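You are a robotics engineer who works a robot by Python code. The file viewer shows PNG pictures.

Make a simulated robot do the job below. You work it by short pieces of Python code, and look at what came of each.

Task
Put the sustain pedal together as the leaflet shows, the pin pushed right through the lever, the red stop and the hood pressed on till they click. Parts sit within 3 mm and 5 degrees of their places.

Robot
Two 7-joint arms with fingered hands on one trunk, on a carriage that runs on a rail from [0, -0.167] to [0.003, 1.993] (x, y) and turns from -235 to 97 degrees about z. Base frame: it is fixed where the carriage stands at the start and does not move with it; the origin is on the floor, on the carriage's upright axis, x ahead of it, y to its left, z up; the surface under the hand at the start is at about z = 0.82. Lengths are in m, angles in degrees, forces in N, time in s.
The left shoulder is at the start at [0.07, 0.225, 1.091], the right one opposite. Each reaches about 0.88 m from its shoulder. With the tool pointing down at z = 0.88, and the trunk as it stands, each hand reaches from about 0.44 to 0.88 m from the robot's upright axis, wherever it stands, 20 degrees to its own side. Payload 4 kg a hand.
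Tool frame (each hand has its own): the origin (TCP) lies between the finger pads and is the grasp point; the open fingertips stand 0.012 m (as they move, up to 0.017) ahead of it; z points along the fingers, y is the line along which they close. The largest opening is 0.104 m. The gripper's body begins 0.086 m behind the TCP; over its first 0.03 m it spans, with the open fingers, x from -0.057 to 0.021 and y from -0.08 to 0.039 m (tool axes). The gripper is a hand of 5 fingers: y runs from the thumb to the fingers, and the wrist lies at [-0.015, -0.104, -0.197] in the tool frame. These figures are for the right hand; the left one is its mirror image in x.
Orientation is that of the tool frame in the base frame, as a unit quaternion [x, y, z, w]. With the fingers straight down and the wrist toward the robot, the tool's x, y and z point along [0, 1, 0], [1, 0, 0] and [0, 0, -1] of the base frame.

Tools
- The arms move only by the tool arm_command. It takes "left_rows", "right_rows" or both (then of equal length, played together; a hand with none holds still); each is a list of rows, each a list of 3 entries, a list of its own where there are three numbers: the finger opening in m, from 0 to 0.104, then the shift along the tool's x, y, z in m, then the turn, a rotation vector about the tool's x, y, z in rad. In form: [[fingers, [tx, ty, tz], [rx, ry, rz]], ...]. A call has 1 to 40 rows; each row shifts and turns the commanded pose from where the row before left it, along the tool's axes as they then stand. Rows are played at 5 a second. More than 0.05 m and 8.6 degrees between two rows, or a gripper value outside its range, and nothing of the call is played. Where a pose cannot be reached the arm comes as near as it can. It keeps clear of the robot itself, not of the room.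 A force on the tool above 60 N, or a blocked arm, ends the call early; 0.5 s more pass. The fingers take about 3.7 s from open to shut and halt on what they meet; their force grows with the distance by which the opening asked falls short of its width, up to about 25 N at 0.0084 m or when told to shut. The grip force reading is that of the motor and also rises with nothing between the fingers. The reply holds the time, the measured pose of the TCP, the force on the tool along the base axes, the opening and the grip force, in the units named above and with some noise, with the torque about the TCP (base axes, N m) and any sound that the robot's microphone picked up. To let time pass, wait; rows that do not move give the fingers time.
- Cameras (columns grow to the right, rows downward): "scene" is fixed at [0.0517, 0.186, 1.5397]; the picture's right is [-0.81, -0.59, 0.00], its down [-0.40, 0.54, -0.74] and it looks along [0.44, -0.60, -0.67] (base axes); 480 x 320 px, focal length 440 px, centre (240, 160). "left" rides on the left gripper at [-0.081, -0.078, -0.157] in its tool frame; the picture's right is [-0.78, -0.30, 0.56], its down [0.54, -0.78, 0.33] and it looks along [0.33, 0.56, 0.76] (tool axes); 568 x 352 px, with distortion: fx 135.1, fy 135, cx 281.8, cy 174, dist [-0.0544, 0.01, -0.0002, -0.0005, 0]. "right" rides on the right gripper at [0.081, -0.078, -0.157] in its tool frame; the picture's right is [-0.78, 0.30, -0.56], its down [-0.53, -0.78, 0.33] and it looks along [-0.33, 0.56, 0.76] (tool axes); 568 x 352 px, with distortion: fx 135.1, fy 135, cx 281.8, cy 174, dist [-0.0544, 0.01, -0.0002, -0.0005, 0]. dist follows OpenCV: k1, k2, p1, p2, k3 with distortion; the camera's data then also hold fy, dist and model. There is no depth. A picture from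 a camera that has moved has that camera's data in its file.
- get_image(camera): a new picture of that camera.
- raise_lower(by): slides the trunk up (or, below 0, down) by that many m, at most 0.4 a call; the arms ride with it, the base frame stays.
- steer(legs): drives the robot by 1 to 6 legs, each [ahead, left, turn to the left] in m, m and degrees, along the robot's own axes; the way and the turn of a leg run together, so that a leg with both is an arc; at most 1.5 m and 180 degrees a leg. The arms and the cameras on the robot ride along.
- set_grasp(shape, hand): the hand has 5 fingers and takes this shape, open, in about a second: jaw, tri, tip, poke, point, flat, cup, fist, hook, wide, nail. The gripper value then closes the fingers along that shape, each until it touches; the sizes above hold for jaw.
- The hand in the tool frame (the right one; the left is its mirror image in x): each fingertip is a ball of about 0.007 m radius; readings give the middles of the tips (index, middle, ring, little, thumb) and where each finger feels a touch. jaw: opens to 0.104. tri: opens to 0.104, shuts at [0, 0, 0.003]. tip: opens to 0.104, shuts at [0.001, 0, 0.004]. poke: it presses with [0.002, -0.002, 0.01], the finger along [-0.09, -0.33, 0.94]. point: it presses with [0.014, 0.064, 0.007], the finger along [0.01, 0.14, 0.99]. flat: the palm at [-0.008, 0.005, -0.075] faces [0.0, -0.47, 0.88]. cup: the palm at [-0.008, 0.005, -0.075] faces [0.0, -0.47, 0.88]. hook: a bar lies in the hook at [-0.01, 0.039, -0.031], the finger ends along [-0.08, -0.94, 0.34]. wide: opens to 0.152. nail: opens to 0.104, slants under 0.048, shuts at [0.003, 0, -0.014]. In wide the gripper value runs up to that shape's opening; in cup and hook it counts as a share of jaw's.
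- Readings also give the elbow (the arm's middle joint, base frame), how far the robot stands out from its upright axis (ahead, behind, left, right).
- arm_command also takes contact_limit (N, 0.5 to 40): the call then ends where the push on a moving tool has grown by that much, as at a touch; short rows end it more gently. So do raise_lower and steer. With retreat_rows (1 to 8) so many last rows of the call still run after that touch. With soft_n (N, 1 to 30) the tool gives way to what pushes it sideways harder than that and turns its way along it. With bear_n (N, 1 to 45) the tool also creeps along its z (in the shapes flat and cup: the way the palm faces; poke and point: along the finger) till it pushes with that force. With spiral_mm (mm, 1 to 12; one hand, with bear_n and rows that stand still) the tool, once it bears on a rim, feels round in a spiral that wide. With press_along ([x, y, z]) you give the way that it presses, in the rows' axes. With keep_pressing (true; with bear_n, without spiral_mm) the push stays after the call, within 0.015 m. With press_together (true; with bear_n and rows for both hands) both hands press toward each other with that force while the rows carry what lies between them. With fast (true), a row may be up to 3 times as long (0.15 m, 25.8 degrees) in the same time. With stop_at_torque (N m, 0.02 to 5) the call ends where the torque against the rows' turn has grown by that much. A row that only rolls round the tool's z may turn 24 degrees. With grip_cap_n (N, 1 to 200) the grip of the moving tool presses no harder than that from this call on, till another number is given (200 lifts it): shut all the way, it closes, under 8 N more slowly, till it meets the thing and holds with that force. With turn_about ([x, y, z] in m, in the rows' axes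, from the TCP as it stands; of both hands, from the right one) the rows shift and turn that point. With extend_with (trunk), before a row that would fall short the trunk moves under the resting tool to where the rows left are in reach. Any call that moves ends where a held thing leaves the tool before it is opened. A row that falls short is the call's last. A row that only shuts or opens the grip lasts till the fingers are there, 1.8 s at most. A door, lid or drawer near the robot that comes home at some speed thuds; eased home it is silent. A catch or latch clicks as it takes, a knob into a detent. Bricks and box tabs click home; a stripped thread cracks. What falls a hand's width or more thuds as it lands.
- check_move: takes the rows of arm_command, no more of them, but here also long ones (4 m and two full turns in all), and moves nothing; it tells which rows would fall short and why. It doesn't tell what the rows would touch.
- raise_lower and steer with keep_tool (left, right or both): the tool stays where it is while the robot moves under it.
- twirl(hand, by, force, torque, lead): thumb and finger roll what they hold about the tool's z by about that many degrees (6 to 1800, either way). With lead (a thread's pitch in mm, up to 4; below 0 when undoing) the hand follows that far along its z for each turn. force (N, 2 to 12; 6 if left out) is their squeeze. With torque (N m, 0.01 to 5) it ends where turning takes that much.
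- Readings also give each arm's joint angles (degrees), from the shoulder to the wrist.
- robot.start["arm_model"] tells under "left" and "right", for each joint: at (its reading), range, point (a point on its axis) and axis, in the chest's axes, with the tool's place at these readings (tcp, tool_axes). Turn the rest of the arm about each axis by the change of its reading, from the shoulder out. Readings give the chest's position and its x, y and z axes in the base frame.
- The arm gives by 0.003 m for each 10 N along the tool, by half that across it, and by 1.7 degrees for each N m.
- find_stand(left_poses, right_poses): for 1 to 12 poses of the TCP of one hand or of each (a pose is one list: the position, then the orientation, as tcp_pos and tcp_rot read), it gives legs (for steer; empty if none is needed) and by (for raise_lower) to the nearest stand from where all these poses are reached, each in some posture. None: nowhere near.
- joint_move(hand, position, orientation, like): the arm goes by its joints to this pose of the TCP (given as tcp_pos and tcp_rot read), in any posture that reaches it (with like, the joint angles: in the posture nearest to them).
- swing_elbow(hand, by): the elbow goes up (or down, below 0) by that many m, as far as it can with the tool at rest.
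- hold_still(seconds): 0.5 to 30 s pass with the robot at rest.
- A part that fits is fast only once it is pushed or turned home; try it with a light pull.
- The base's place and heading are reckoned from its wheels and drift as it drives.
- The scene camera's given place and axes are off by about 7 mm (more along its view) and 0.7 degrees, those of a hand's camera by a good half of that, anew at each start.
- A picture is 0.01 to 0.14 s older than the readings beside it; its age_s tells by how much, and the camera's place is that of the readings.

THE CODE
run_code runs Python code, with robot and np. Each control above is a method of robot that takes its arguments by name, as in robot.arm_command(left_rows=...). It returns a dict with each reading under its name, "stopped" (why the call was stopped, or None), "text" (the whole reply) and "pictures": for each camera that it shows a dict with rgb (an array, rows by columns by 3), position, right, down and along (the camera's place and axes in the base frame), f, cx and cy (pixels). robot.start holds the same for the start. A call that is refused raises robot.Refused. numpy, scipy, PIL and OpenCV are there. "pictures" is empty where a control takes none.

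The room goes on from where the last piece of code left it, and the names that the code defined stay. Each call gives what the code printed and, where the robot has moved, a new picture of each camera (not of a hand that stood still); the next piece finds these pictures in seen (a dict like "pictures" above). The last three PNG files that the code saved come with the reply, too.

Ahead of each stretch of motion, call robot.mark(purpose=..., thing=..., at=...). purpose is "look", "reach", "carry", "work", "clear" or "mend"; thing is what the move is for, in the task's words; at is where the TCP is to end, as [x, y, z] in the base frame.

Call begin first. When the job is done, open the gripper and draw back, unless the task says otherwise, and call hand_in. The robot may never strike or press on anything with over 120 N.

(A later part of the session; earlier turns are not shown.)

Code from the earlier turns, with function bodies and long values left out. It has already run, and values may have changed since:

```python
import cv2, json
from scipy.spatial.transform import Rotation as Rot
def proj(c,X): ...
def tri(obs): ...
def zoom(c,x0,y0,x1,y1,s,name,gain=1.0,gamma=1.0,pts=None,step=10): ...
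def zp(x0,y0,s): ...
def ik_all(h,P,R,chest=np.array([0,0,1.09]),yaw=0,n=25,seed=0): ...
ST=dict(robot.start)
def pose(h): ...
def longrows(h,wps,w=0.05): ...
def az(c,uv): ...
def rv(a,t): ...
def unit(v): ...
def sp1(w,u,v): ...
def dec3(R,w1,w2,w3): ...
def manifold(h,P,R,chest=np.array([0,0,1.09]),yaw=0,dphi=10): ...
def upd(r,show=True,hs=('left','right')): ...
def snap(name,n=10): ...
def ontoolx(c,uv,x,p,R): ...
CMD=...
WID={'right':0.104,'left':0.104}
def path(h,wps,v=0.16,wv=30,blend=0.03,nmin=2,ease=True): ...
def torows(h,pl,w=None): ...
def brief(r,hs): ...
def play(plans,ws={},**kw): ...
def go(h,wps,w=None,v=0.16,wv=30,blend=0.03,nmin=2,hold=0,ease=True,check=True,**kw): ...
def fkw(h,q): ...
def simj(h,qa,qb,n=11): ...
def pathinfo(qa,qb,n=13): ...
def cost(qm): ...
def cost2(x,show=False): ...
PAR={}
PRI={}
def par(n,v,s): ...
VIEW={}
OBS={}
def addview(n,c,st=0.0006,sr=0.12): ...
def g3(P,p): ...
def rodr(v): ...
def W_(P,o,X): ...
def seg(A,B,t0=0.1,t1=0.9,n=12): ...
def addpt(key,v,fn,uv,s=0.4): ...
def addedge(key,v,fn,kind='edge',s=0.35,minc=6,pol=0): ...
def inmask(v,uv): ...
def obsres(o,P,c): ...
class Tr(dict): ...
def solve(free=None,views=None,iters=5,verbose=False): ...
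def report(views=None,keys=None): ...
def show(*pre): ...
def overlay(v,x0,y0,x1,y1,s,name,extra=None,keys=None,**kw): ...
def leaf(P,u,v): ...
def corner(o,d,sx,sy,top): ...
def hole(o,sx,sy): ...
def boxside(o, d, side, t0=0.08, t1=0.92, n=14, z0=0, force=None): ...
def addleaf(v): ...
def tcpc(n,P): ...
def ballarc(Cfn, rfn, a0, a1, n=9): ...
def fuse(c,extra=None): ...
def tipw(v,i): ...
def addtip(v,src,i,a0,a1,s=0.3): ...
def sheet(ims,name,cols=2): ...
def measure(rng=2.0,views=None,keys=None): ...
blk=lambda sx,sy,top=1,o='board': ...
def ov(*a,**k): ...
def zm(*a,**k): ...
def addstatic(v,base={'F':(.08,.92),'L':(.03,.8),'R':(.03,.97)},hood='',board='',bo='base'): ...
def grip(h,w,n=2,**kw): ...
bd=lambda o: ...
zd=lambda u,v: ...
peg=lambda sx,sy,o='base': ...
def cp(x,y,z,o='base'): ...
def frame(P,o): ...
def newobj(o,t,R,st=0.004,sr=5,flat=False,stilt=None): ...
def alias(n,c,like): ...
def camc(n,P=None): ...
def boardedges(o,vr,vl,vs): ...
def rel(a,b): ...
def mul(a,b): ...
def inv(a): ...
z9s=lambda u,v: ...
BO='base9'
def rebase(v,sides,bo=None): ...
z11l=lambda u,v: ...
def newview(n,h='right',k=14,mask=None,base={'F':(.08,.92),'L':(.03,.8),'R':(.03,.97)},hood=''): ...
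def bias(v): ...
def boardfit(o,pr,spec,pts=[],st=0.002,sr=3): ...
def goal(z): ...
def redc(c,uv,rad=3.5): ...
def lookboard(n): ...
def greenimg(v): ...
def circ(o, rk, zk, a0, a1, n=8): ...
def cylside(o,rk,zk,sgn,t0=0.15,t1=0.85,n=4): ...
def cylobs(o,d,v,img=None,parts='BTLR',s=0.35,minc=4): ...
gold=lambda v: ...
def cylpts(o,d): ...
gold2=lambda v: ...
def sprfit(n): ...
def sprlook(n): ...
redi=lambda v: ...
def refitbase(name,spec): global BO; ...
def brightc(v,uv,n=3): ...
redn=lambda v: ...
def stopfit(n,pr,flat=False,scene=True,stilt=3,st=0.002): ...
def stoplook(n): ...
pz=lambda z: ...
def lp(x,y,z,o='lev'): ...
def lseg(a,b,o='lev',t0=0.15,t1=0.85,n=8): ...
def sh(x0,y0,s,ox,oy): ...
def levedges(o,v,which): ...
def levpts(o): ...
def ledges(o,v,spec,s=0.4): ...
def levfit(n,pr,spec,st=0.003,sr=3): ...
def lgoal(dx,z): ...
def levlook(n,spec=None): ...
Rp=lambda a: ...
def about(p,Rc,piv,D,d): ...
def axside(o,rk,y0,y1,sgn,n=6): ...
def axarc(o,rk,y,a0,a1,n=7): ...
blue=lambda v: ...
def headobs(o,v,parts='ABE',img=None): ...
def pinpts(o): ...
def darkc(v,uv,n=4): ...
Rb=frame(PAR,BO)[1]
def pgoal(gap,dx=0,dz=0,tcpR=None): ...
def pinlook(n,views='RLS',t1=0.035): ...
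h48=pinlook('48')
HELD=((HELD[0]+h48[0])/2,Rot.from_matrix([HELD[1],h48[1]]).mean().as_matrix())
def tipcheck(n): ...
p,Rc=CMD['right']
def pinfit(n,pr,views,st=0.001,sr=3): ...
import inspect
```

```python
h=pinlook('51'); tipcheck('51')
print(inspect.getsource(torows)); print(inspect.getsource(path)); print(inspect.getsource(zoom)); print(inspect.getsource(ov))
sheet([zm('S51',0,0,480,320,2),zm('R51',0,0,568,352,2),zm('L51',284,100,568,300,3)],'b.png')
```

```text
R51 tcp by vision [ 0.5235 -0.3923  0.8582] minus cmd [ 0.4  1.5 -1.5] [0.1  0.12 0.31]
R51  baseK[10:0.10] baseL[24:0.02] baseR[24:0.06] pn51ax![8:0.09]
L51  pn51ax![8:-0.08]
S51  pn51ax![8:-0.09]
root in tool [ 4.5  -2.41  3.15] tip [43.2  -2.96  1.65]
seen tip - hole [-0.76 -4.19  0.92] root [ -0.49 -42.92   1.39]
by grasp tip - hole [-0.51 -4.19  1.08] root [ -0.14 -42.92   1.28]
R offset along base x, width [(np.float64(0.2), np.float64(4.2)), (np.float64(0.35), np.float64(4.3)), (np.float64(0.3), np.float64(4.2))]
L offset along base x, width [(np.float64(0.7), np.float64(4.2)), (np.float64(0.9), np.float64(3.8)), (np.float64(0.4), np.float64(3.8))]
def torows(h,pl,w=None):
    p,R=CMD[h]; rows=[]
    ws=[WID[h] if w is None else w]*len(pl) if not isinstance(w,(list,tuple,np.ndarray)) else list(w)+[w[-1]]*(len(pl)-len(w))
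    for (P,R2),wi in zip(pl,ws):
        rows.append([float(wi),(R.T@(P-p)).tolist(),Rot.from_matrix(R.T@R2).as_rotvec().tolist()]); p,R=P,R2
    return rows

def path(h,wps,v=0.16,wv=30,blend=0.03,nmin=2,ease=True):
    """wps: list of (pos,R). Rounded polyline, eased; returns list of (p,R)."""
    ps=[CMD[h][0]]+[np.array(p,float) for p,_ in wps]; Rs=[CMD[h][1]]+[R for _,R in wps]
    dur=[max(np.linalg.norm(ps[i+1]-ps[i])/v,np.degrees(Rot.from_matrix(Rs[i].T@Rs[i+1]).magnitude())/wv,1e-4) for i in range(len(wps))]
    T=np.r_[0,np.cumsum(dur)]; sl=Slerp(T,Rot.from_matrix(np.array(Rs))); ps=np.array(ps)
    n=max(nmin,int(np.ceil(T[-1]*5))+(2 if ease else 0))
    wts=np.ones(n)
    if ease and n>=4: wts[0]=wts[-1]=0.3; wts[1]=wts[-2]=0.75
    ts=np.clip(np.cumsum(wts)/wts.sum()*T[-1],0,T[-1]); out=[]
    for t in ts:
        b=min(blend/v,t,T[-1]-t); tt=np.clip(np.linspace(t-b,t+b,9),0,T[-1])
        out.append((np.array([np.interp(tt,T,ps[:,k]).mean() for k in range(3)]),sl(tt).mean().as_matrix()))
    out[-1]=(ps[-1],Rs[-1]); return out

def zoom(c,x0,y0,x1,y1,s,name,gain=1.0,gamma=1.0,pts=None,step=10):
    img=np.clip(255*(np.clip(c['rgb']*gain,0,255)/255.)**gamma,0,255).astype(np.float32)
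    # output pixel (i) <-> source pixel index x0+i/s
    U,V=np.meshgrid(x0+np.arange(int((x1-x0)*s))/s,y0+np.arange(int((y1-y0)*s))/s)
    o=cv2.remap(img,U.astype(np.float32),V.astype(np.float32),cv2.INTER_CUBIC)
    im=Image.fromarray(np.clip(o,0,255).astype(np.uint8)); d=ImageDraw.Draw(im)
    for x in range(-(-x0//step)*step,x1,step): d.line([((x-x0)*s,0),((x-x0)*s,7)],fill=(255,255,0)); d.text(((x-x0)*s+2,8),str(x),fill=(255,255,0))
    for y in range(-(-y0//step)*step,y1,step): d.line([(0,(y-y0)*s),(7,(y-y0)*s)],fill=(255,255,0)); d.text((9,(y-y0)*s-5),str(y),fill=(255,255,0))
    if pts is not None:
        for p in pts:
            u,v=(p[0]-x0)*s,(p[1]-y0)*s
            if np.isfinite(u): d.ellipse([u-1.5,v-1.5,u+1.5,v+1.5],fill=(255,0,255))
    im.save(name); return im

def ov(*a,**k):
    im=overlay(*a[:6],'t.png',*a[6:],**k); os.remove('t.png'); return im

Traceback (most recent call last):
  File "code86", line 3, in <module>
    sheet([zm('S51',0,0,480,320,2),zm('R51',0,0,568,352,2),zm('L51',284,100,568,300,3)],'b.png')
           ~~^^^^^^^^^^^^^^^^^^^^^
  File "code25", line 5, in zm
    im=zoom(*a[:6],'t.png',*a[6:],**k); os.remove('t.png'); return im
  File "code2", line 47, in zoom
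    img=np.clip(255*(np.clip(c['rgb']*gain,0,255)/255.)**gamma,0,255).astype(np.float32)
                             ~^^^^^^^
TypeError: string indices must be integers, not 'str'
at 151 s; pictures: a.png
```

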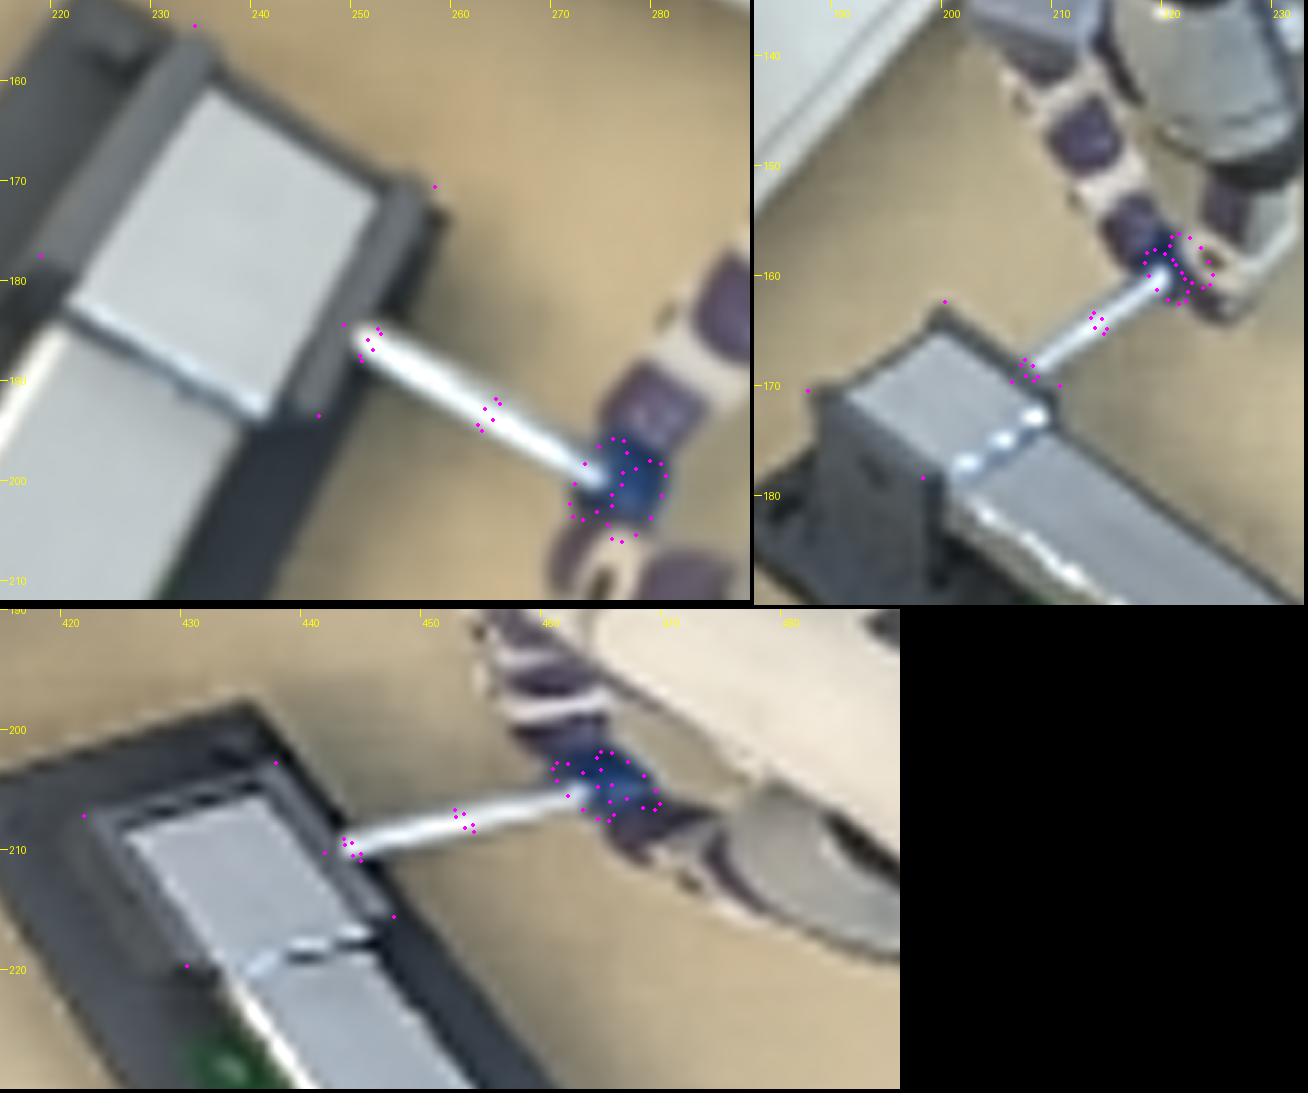

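```python
Rb=frame(PAR,BO)[1]
p,R=CMD['right']
robot.mark(purpose='work',thing='pin',at=(p+Rb@[0,0.036,-0.001]).tolist())
r=play({'right':[(p+Rb@[0,0.001,-0.0006],R),(p+Rb@[0,0.002,-0.001],R),(p+Rb@[0,0.0028,-0.0011],R)]},{'right':0.0},contact_limit=2)
h=pinlook('52'); tipcheck('52')
```

```text
t 152.1 stopped: None
  right pos [ 0.5226 -0.39    0.8577] d(mm) [-0.9  1.  -0.9] drot [0.04 0.04 0.13] F [-0.3, -0.2, 0.7] T [-0.01, 0.03, 0.0] w 0.0105 gf 8.1
    idx [0.0017, 0.0094, 0.0046] th [0.0003, -0.0139, 0.0015] q [108.6, 29.8, -123.7, 88.5, 78.8, -42.8, 48.8] elbow [0.1512, -0.4831, 1.1798] chest z 1.093
  >> right_touch: [[0.0013, 0.0043, 0.0039], -, -, -, [-0.0005, -0.0076, 0.0019]]
  >> right joints allow a turn about the tool's z of: [130.0, -100.0]
R52 tcp by vision [ 0.523  -0.3905  0.8577] minus cmd [-0.5  0.5 -0.9] [0.12 0.14 0.21]
R52  baseK[10:0.15] baseL[24:0.04] baseR[23:0.12] pn52ax![8:0.09]
L52  pn52ax![8:-0.14]
S52  pn52ax![8:-0.07]
root in tool [ 4.51 -2.2   3.48] tip [43.23 -2.74  2.31]
seen tip - hole [-1.21 -2.51 -0.3 ] root [ -1.01 -41.24   0.5 ]
by grasp tip - hole [-1.14 -2.5   0.54] root [ -0.84 -41.23   0.74]
R offset along base x, width [(np.float64(0.35), np.float64(4.5)), (np.float64(0.35), np.float64(4.1)), (np.float64(0.25), np.float64(4.1))]
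L offset along base x, width [(np.float64(0.55), np.float64(4.1)), (np.float64(0.2), np.float64(3.6)), (np.float64(0.75), np.float64(4.1))]
at 152 s; pictures: scene, a.png
```

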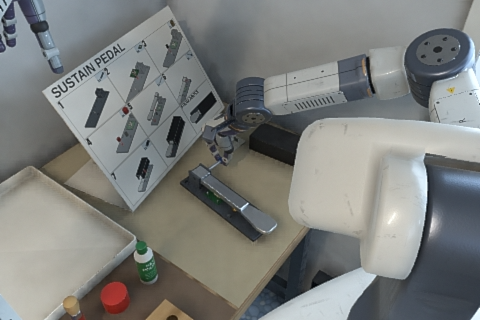

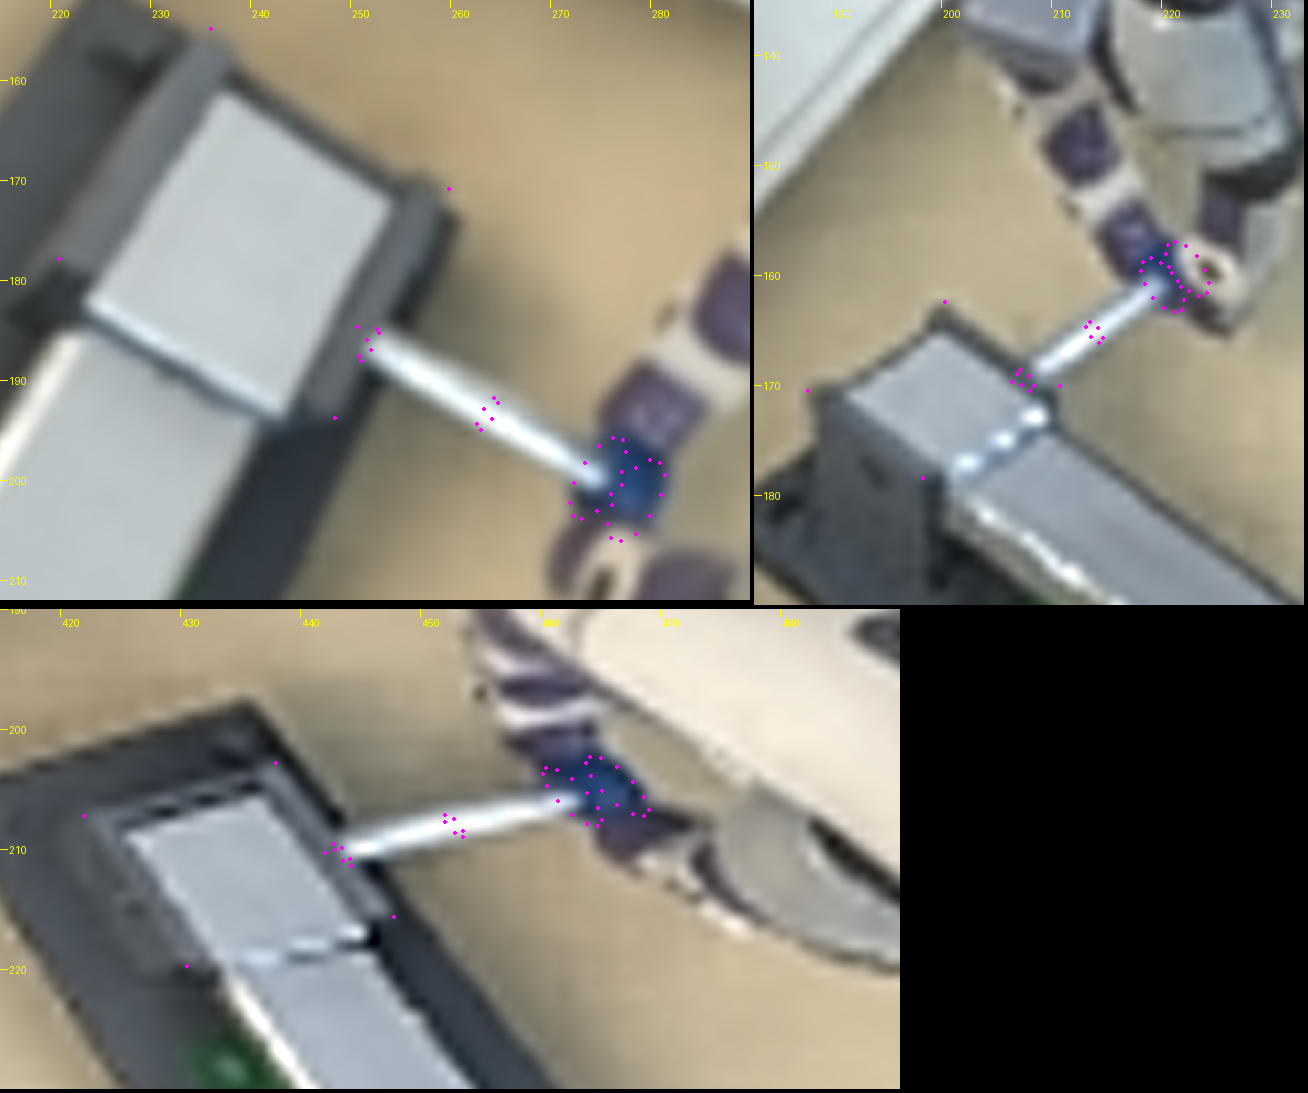

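```python
p,R=CMD['right']
pl=[(p+Rb@[0.0005,0.0008,-0.0004],R),(p+Rb@[0.0007,0.0016,-0.0006],R)]+[(p+Rb@[0.0007,0.0016+0.001*i,-0.0007],R) for i in range(1,10)]
r=play({'right':pl},{'right':0.0},contact_limit=1.8)
h=pinlook('53')
```

```text
t 154.8 stopped: None
  right pos [ 0.5264 -0.378   0.8561] d(mm) [ 0.6  2.6 -1.8] drot [0.05 0.04 0.29] F [0.2, -0.4, -0.2] T [-0.01, 0.01, 0.03] w 0.0095 gf 8.5
    idx [0.0019, 0.0094, 0.0038] th [0.0014, -0.0129, 0.0019] q [109.0, 28.2, -124.4, 88.8, 78.4, -42.6, 50.9] elbow [0.1565, -0.4755, 1.1822] chest z 1.0936
  >> right_touch: [[0.0003, 0.0056, 0.0046], -, -, -, [0.0002, -0.0077, 0.0036]]
  >> right joints allow a turn about the tool's z of: [130.0, -100.0]
R53 tcp by vision [ 0.526  -0.3792  0.8568] minus cmd [ 0.3  1.4 -1.1] [0.13 0.14 0.31]
R53  baseK[10:0.02] baseL[24:0.04] baseR[21:0.10] pn53ax![8:0.09]
L53  pn53ax![8:-0.05]
S53  pn53ax![8:-0.07]
root in tool [ 4.49 -2.47  3.15] tip [43.16 -4.08  1.73]
seen tip - hole [-1.28  9.13 -0.53] root [  0.06 -29.58  -0.06]
by grasp tip - hole [ 0.1   9.16 -0.35] root [  0.48 -29.57  -0.16]
at 155 s; pictures: scene, right, a.png
```

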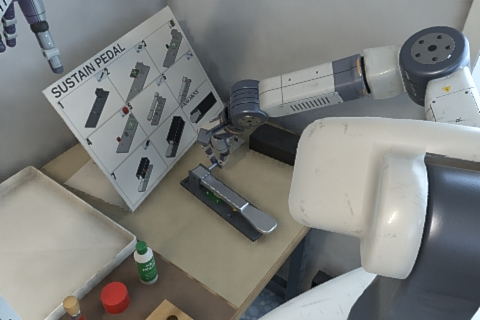

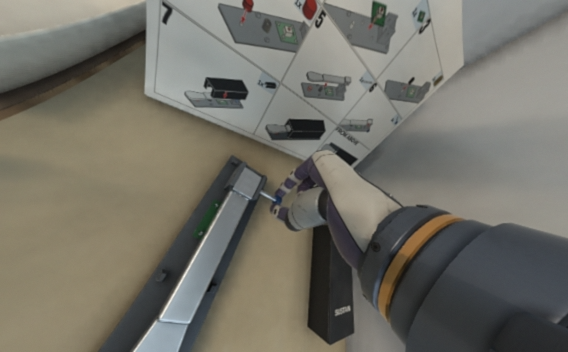

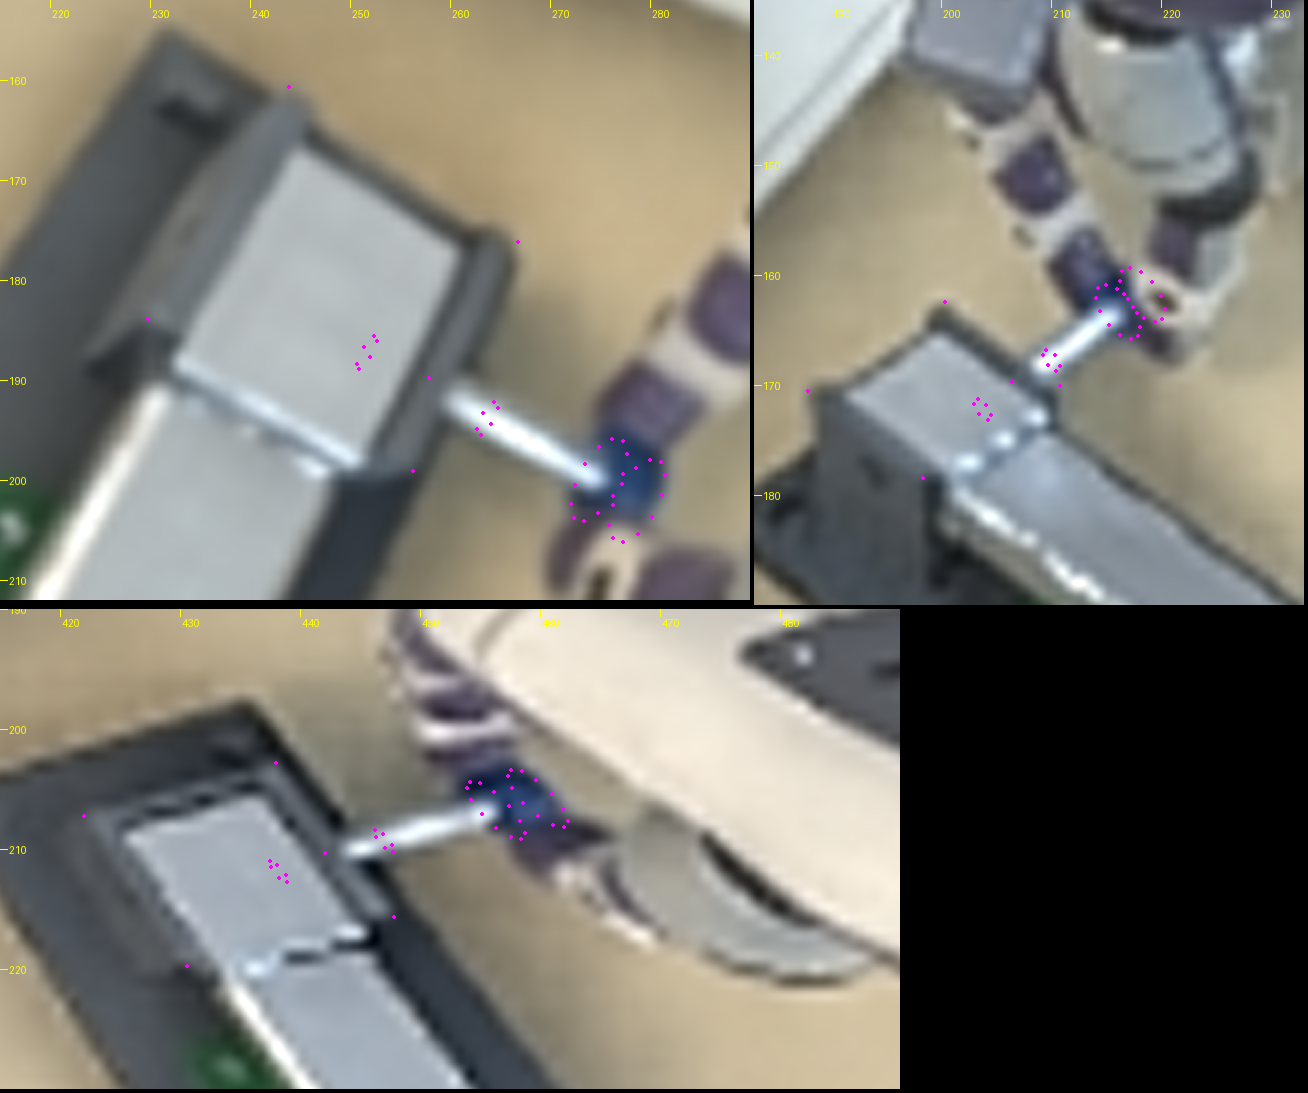

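```python
p,R=CMD['right']
ys=[1,3,6,9,12,15,17.5,19.5,21,22,23,24,24.6]
pl=[(p+Rb@[-0.0005*min(1,y/8),y/1000,0],R) for y in ys]
r=play({'right':pl},{'right':0.0},contact_limit=2.0)
newview('R54',base={'K':(.08,.92),'L':(.3,.97),'R':(.15,.65)},k=14); alias('S54',snap('scene',4),'S1'); alias('L54',snap('left',16),'L1')
pr=mul(tcpc('R54',PAR),HELD); newobj('pn54',*pr,st=0.001,sr=2)
hl=np.array([PAR['C.hx'],-PAR['C.yo'],PAR['C.hz']]); t,R_=rel(frame(PAR,BO),pr); print('root',((t-hl)*1000).round(2))
ex=np.vstack([pinpts('pn54'),[cp(x,y,'h',BO)(PAR,0) for x in('x0','x1') for y in('yo','-yo')]])
sheet([ov('R54',225,152,300,215,10,gain=1.6,keys=['zz'],extra=ex),ov('S54',183,135,233,190,11,gain=1.7,keys=['zz'],extra=ex),ov('L54',415,190,490,230,12,gain=1.6,keys=['zz'],extra=ex)],'a.png')
```

```text
t 157.6 stopped: None
  right pos [ 0.5297 -0.3559  0.857 ] d(mm) [ 0.8  0.3 -0.9] drot [0.05 0.04 0.29] F [-0.4, 0.4, -0.1] T [0.01, 0.03, 0.03] w 0.009 gf 7.6
    idx [0.0019, 0.0094, 0.0038] th [0.0014, -0.0129, 0.0019] q [108.9, 26.0, -123.5, 89.7, 76.8, -44.0, 54.6] elbow [0.1652, -0.4667, 1.1837] chest z 1.0936
  >> right_touch: [[0.0011, 0.0057, 0.0033], -, -, -, [0.001, -0.0083, 0.0033]]
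  >> right joints allow a turn about the tool's z of: [130.0, -110.0]
R54 tcp by vision [ 0.529  -0.3556  0.8575] minus cmd [ 0.1  0.6 -0.4] [0.09 0.13 0.32]
root [-0.05 -5.77  0.57]
at 158 s; pictures: scene, right, a.png
```

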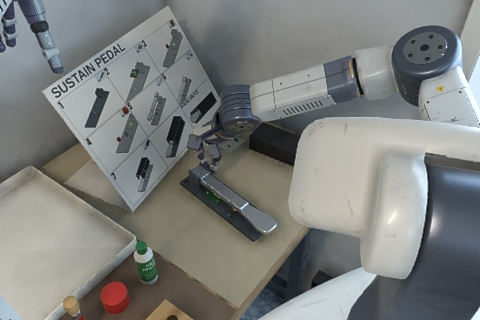

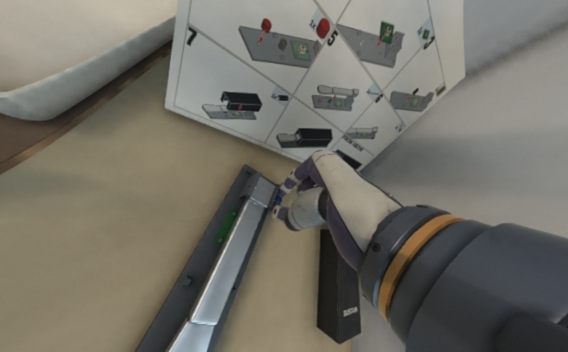

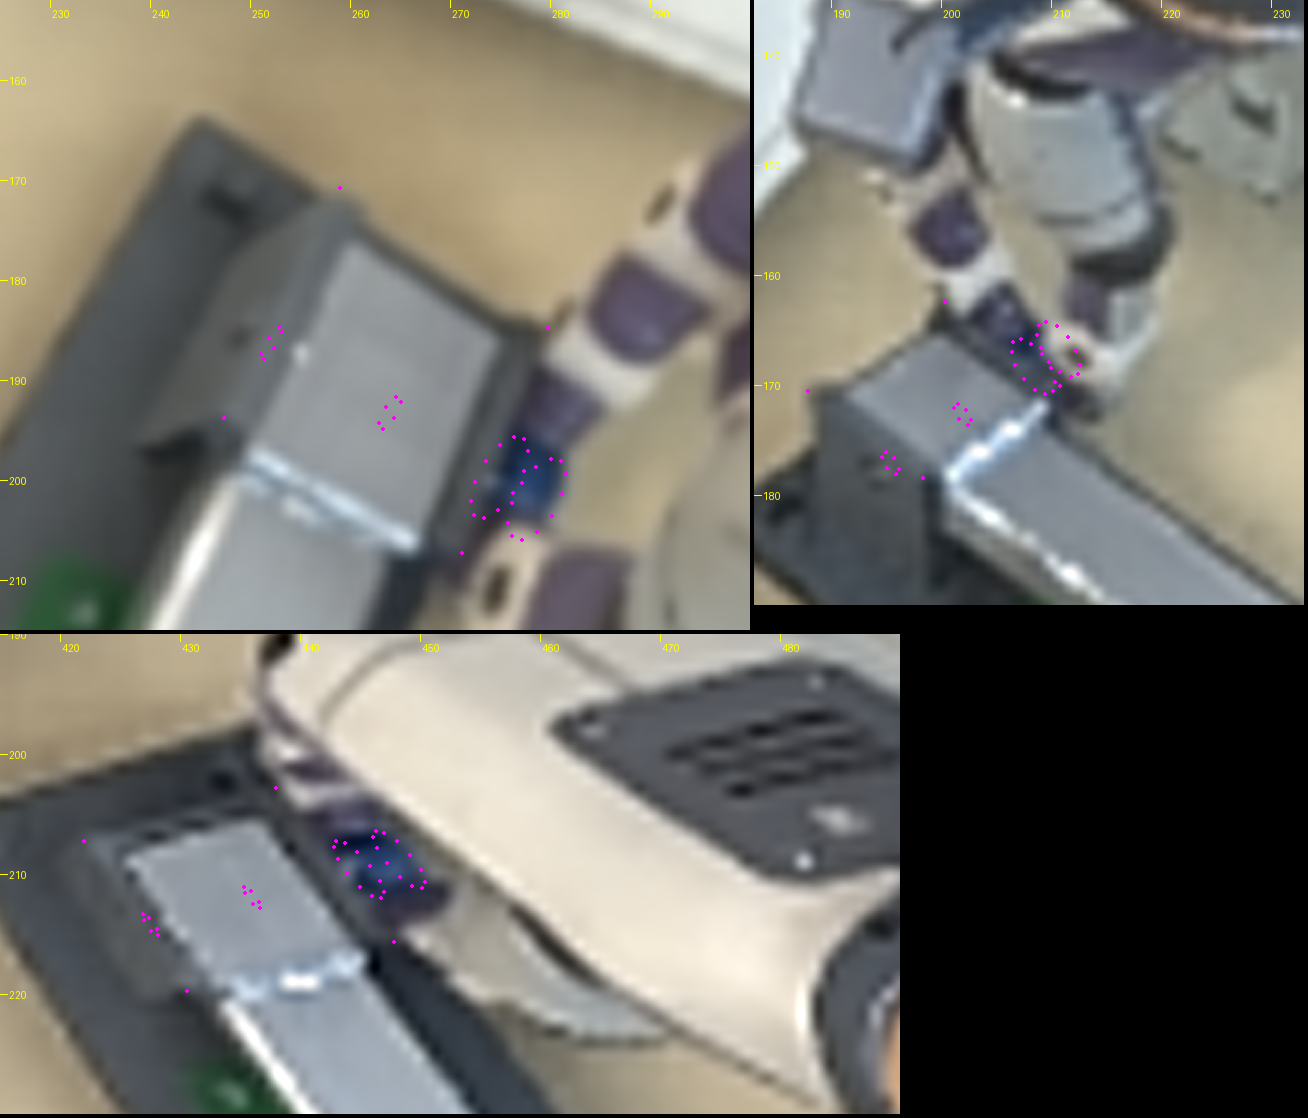

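```python
p,R=CMD['right']; P0=p.copy()
robot.mark(purpose='work',thing='pin',at=(p+Rb@[-0.019,-0.006,0]).tolist())
pl=[(p,R)]*3+[(p+Rb@np.array(d)/1000,R) for d in[(-1,-3,0),(-2,-9,0),(-5,-14,0),(-11,-16,0),(-17,-16,0),(-19.5,-15.5,0)]]
r=play({'right':pl},{'right':0.022})
newview('R55',base={'K':(.08,.92),'L':(.3,.97),'R':(.15,.55)},k=14); alias('S55',snap('scene',4),'S1'); alias('L55',snap('left',16),'L1')
T=tcpc('R55',PAR); B=frame(PAR,BO)
for i in(0,1,4): print(i,((B[1].T@(T[0]+T[1]@np.array(ST['right_fingertips'][i])-B[0])-hl)*1000).round(1))
ex=np.vstack([pinpts('pn54'),[cp(x,y,'h',BO)(PAR,0) for x in('x0','x1') for y in('yo','-yo')],T[0]+T[1]@np.array(ST['right_fingertips'][0])])
sheet([ov('R55',225,145,300,215,10,gain=1.6,keys=['zz'],extra=ex),ov('S55',183,135,233,190,11,gain=1.7,keys=['zz'],extra=ex),ov('L55',415,190,490,230,12,gain=1.6,keys=['zz'],extra=ex)],'a.png')
```

```text
t 160.4 stopped: None
  right pos [ 0.508  -0.3676  0.8564] d(mm) [ 0.7  1.1 -1.5] drot [0.04 0.04 0.13] F [0.7, -0.3, 0.0] T [-0.02, 0.01, 0.04] w 0.0234 gf 0.0
    idx [-0.0001, 0.0184, 0.0044] th [0.0001, -0.0182, 0.003] q [110.2, 29.7, -125.0, 94.0, 74.9, -43.4, 55.7] elbow [0.1502, -0.4801, 1.1889] chest z 1.0936
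  >> right joints allow a turn about the tool's z of: [140.0, -120.0]
R55 tcp by vision [ 0.5084 -0.3684  0.857 ] minus cmd [ 1.1  0.2 -0.9] [0.07 0.02 0.26]
0 [  1.8 -26.4  -2. ]
1 [-18.2 -32.4  52.1]
4 [-34.7 -25.8   1.4]
at 160 s; pictures: scene, right, a.png
```

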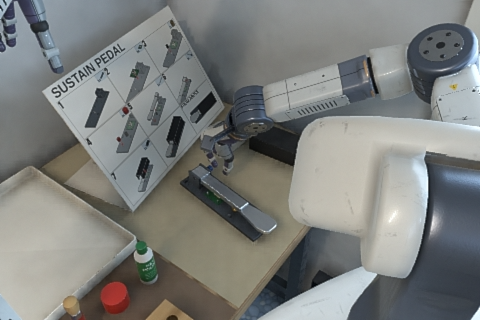

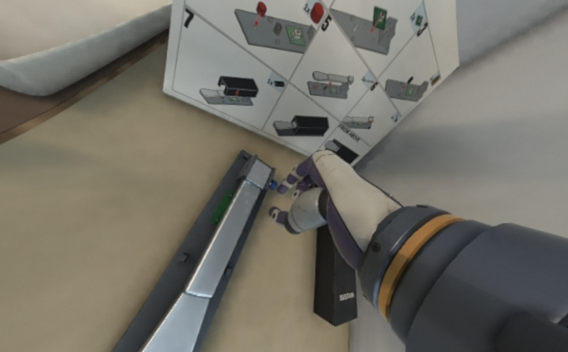

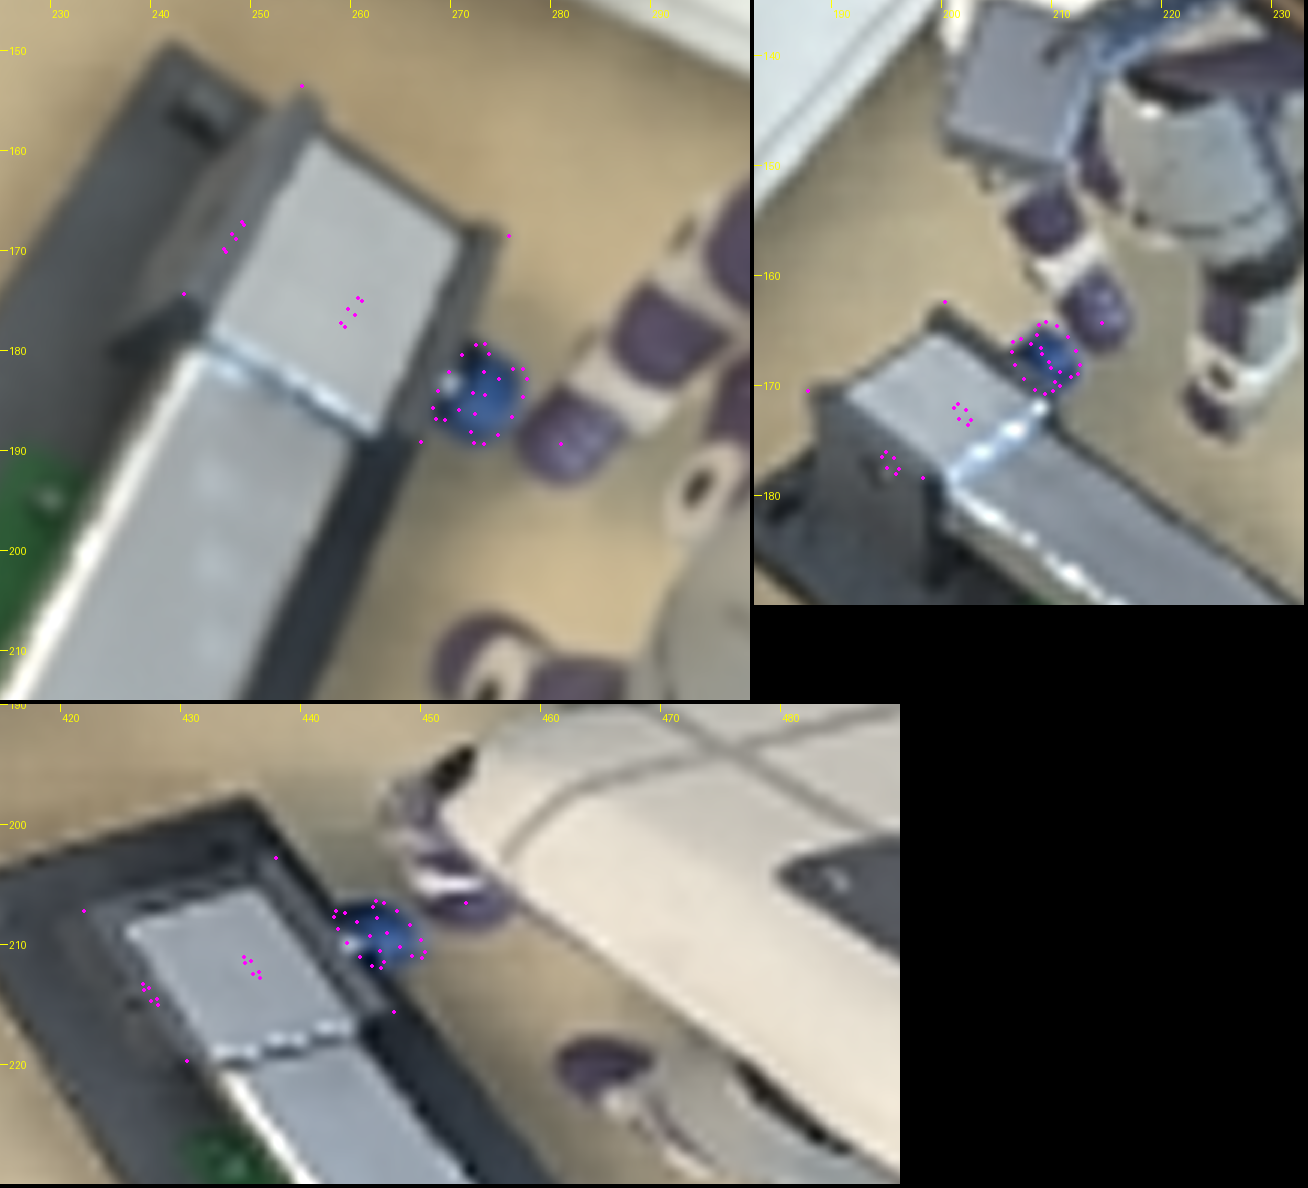

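```python
p,R=CMD['right']
robot.mark(purpose='work',thing='pin',at=(p+Rb@[-0.0018,0.0135,0.0012]).tolist())
ys=[1.5,4,6,7.5,9,10.2,11.2,12,12.7,13.3,13.9,14.5,15.1]
pl=[(p+Rb@[-0.0018*min(1,y/6),y/1000,0.0012*min(1,y/6)],R) for y in ys]
r=play({'right':pl},{'right':0.022},contact_limit=2.5)
newview('R56',base={'K':(.08,.92),'L':(.3,.97),'R':(.15,.55)},k=14); alias('S56',snap('scene',4),'S1'); alias('L56',snap('left',16),'L1')
T=tcpc('R56',PAR); B=frame(PAR,BO)
for i in(0,1,4): print(i,((B[1].T@(T[0]+T[1]@np.array(ST['right_fingertips'][i])-B[0])-hl)*1000).round(1))
newobj('pnhome',W_(PAR,BO,hl),B[1],st=0.001,sr=2)
ex=np.vstack([pinpts('pnhome'),[cp(x,y,'h',BO)(PAR,0) for x in('x0','x1') for y in('yo','-yo')],T[0]+T[1]@np.array(ST['right_fingertips'][0])])
sheet([ov('R56',235,150,310,220,10,gain=1.6,keys=['zz'],extra=ex),ov('S56',183,135,233,190,11,gain=1.7,keys=['zz'],extra=ex),ov('L56',415,190,490,230,12,gain=1.6,keys=['zz'],extra=ex)],'a.png')
```

```text
t 163.4 stopped: stopped in row 12 (right hand): the force on the tool changed by as much as was asked; the commanded pose now lies on the row's line, as far along as the tool got
  right pos [ 0.5076 -0.3572  0.8589] d(mm) [-0.1 -3.7 -0.2] drot [0.04 0.04 0.13] F [1.1, -2.3, 0.1] T [0.01, 0.0, -0.02] w 0.0246 gf 0.0
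    idx [-0.0003, 0.0174, 0.0038] th [0.0001, -0.0182, 0.003] q [110.4, 28.9, -124.3, 95.1, 74.1, -44.6, 57.8] elbow [0.1514, -0.4767, 1.1906] chest z 1.0936
  >> right_touch: [[0.0057, 0.0209, -0.002], -, -, -, -]
  >> right joints allow a turn about the tool's z of: [140.0, -120.0]
  >> stopped in row 12 (right hand): the force on the tool changed by as much as was asked; the commanded pose now lies on the row's line, as far along as the tool got
R56 tcp by vision [ 0.5073 -0.3562  0.8589] minus cmd [-0.3  1.   0. ] [0.09 0.12 0.25]
0 [ -2.1 -14.6   0.6]
1 [-21.  -20.4  54.1]
4 [-37.6 -13.8   3.4]
at 163 s; pictures: scene, right, a.png
```

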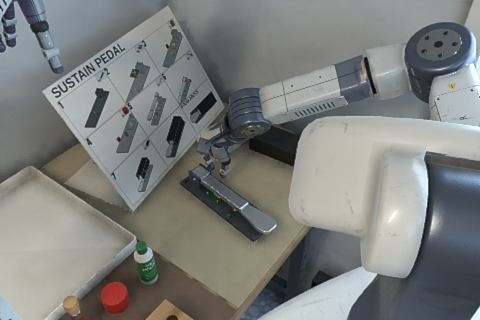

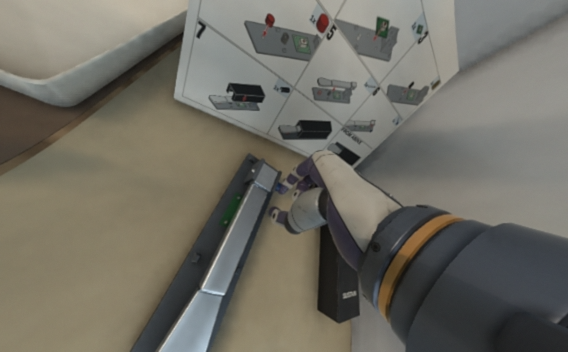

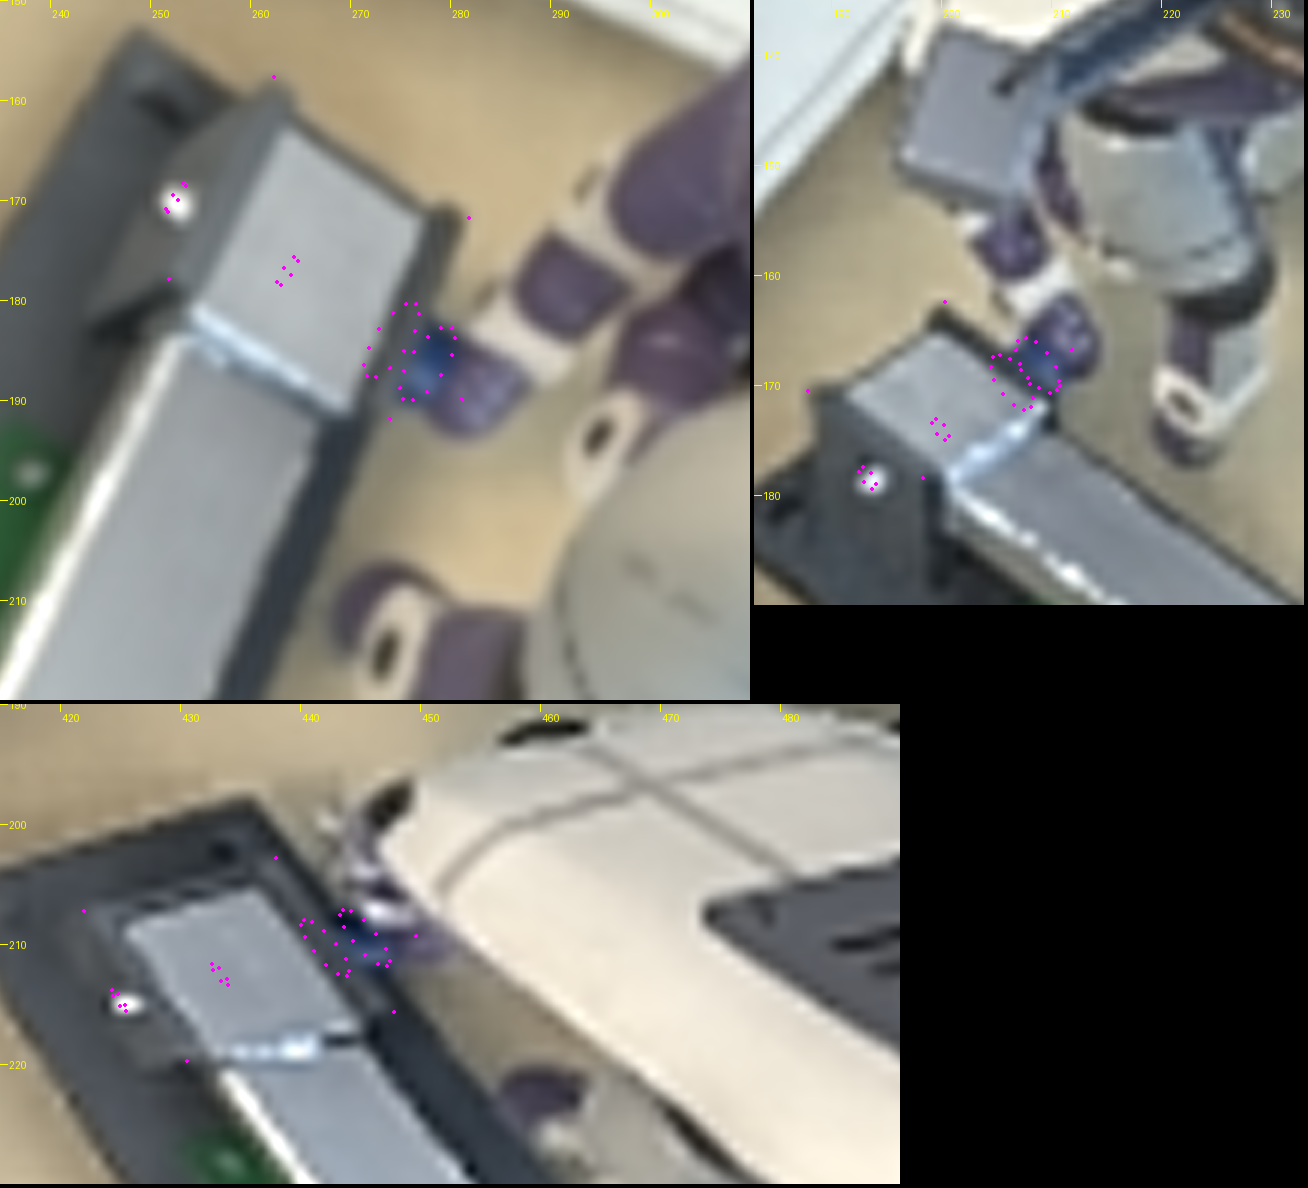

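```python
sheet([zm(VIEW['R55'],260,172,290,198,16,gain=2.2),zm(VIEW['R56'],262,172,292,198,16,gain=2.2),zm(VIEW['S56'],185,158,220,186,15,gain=2.2),zm(VIEW['L55'],430,198,460,220,16,gain=2.2),zm(VIEW['L56'],430,198,460,220,16,gain=2.2),zm(VIEW['S55'],185,158,220,186,15,gain=2.2)],'a.png',3)
def blob(v,u0,v0,r=3):
    Y=VIEW[v]['Y'].astype(float); xs,ys=np.meshgrid(np.arange(u0-r,u0+r+1),np.arange(v0-r,v0+r+1)); w=Y[ys,xs]; w=np.clip(w-(np.median(w)+0.3*(w.max()-np.median(w))),0,None); return np.array([(w*xs).sum(),(w*ys).sum()])/w.sum()
uv={'R56':blob('R56',252,170),'S56':blob('S56',194,179,2),'L56':blob('L56',425,215,2)}; print(uv)
print({k:round(v*1000,2) for k,v in PAR.items() if k[:2] in('N.','C.','H.','B.')})
```

```text
{'R56': array([252.75868966, 170.36635657]), 'S56': array([193.74379177, 178.69923407]), 'L56': array([425.54601758, 215.        ])}
{'B.L': np.float64(231.26), 'B.W': np.float64(67.95), 'B.t': np.float64(6.63), 'H.L': np.float64(154.46), 'H.W': np.float64(60.18), 'H.t': np.float64(44.57), 'B.sx': np.float64(-30.0), 'B.sz': np.float64(16.0), 'B.rx_': np.float64(-87.0), 'B.rz_': np.float64(10.0), 'C.x0': np.float64(63.73), 'C.x1': np.float64(98.72), 'C.yo': np.float64(18.34), 'C.yi': np.float64(13.53), 'C.h': np.float64(42.01), 'C.f': np.float64(22.88), 'C.hx': np.float64(78.98), 'C.hz': np.float64(32.66), 'C.xw': np.float64(93.99), 'C.hw': np.float64(37.0), 'B.top': np.float64(8.2), 'N.L': np.float64(38.73), 'N.r': np.float64(2.5), 'N.hr': np.float64(6.49), 'N.hl': np.float64(7.06)}
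at 163 s; pictures: a.png
```

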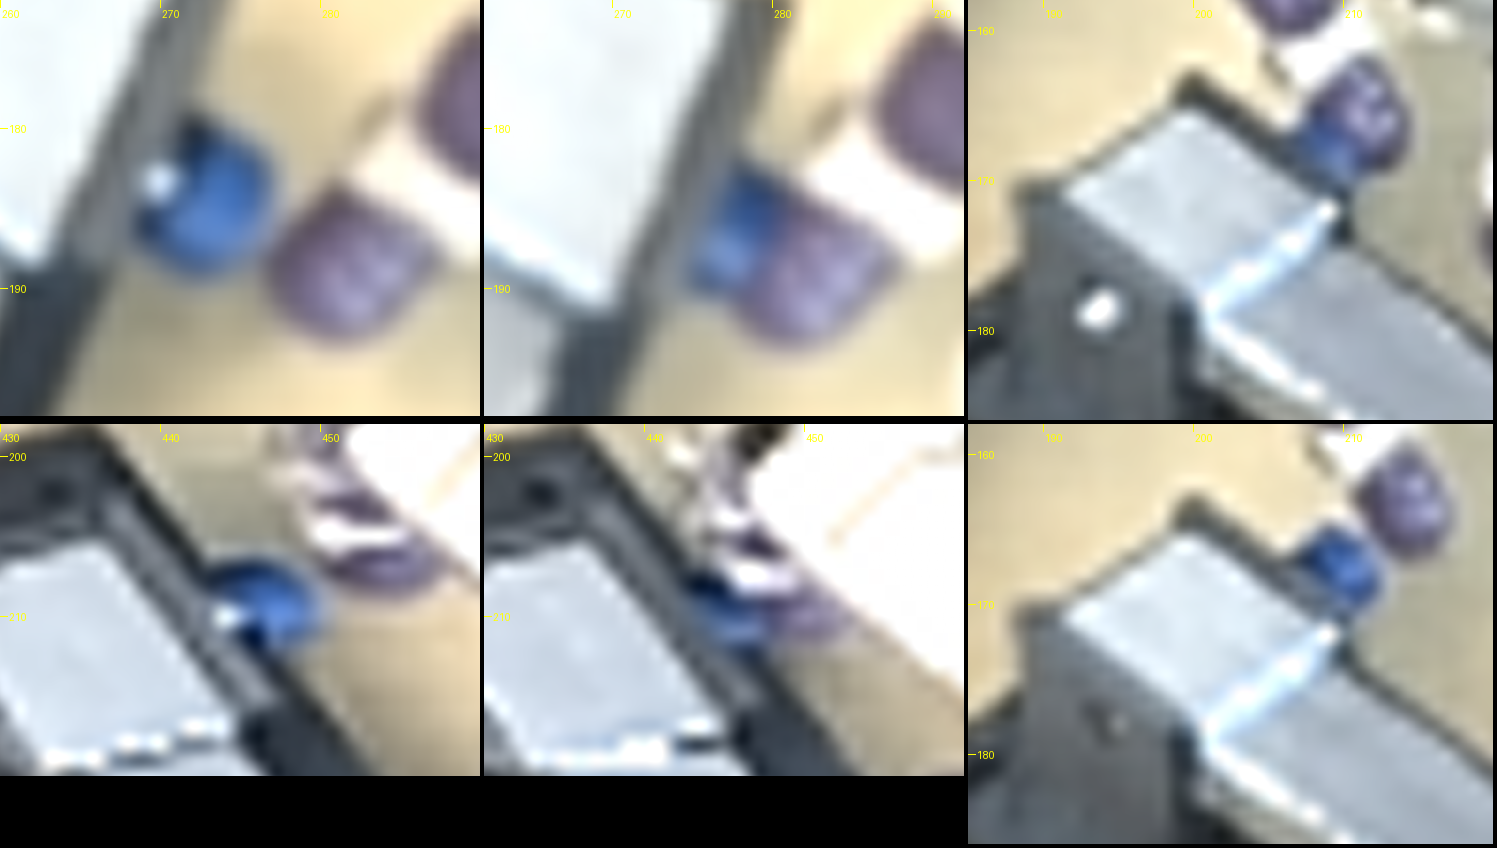

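```python
X,e=tri([(camc(v),u) for v,u in uv.items()]); B=frame(PAR,BO); print((B[1].T@(X-B[0])*1000).round(2),e)
print(list(VIEW.keys()))
print([(k) for k in OBS if 'hood' in k[1]])
print({k:round(v,5) for k,v in PAR.items() if k.startswith('hood')})
```

```text
[78.08 19.76 32.46] [np.float64(0.3), np.float64(0.3), np.float64(0.3)]
['S1', 'R1', 'L1', 'R3', 'R4', 'R5', 'R2', 'S2', 'S5', 'R6', 'R7', 'R8', 'L8', 'S8', 'R9', 'S9', 'L9', 'R10', 'R11', 'S11', 'L11', 'R12', 'R13', 'R14', 'S14', 'L14', 'R15', 'S15', 'L15', 'R16', 'S16', 'R17', 'S17', 'R18', 'S18', 'R19', 'S19', 'R20', 'S20', 'L20', 'R21', 'S21', 'R22', 'S22', 'L22', 'R23', 'S23', 'R24', 'S24', 'R25', 'S25', 'L25', 'R26', 'R27', 'S27', 'R28', 'S28', 'L28', 'R29', 'S29', 'R30', 'S30', 'R31', 'S31', 'R32', 'S32', 'R33', 'S33', 'L33', 'R34', 'S34', 'L34', 'R35', 'S35', 'L35', 'R36', 'S36', 'L36', 'R37', 'S37', 'L37', 'R38', 'S38', 'L38', 'R39', 'S39', 'L39', 'R40', 'S40', 'L40', 'R41', 'S41', 'L41', 'R42', 'S42', 'L42', 'R43', 'S43', 'L43', 'R44', 'S44', 'L44', 'R45', 'S45', 'R46', 'R47', 'S47', 'L47', 'R48', 'S48', 'L48', 'R49', 'S49', 'L49', 'R50', 'S50', 'L50', 'R51', 'S51', 'L51', 'R52', 'S52', 'L52', 'R53', 'S53', 'L53', 'R54', 'S54', 'L54', 'R55', 'S55', 'L55', 'R56', 'S56', 'L56']
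[('S1', 'hoodK'), ('S1', 'hoodL'), ('S1', 'hoodR'), ('R1', 'hoodK'), ('R1', 'hoodL'), ('L1', 'hoodK'), ('L1', 'hoodL'), ('R3', 'hoodL'), ('R3', 'hoodR'), ('R5', 'hoodL'), ('R5', 'hoodR'), ('S1', 'ihood110'), ('S1', 'ihood111'), ('S1', 'ihood1-11'), ('R5', 'ihood-110'), ('R5', 'ihood-1-11'), ('R1', 'ihood-110'), ('R1', 'ihood1-11'), ('R2', 'hoodK'), ('R2', 'hoodL'), ('R6', 'hoodL'), ('R6', 'hoodR'), ('R7', 'hoodL'), ('R7', 'hoodR'), ('R8', 'hoodL'), ('R8', 'hoodR'), ('R10', 'hoodL'), ('R15', 'hoodL'), ('R15', 'hoodK'), ('R16', 'hoodL'), ('R17', 'hoodL'), ('R18', 'hoodL'), ('R19', 'hoodL'), ('R25', 'hoodL'), ('R26', 'hoodL'), ('R27', 'hoodL'), ('R44', 'hoodL'), ('R45', 'hoodL'), ('R46', 'hoodL'), ('R47', 'hoodL')]
{'hood.x': np.float64(0.43883), 'hood.y': np.float64(-0.52771), 'hood.yaw': np.float64(4.70532)}
at 163 s; pictures: none, as the robot has not moved
```

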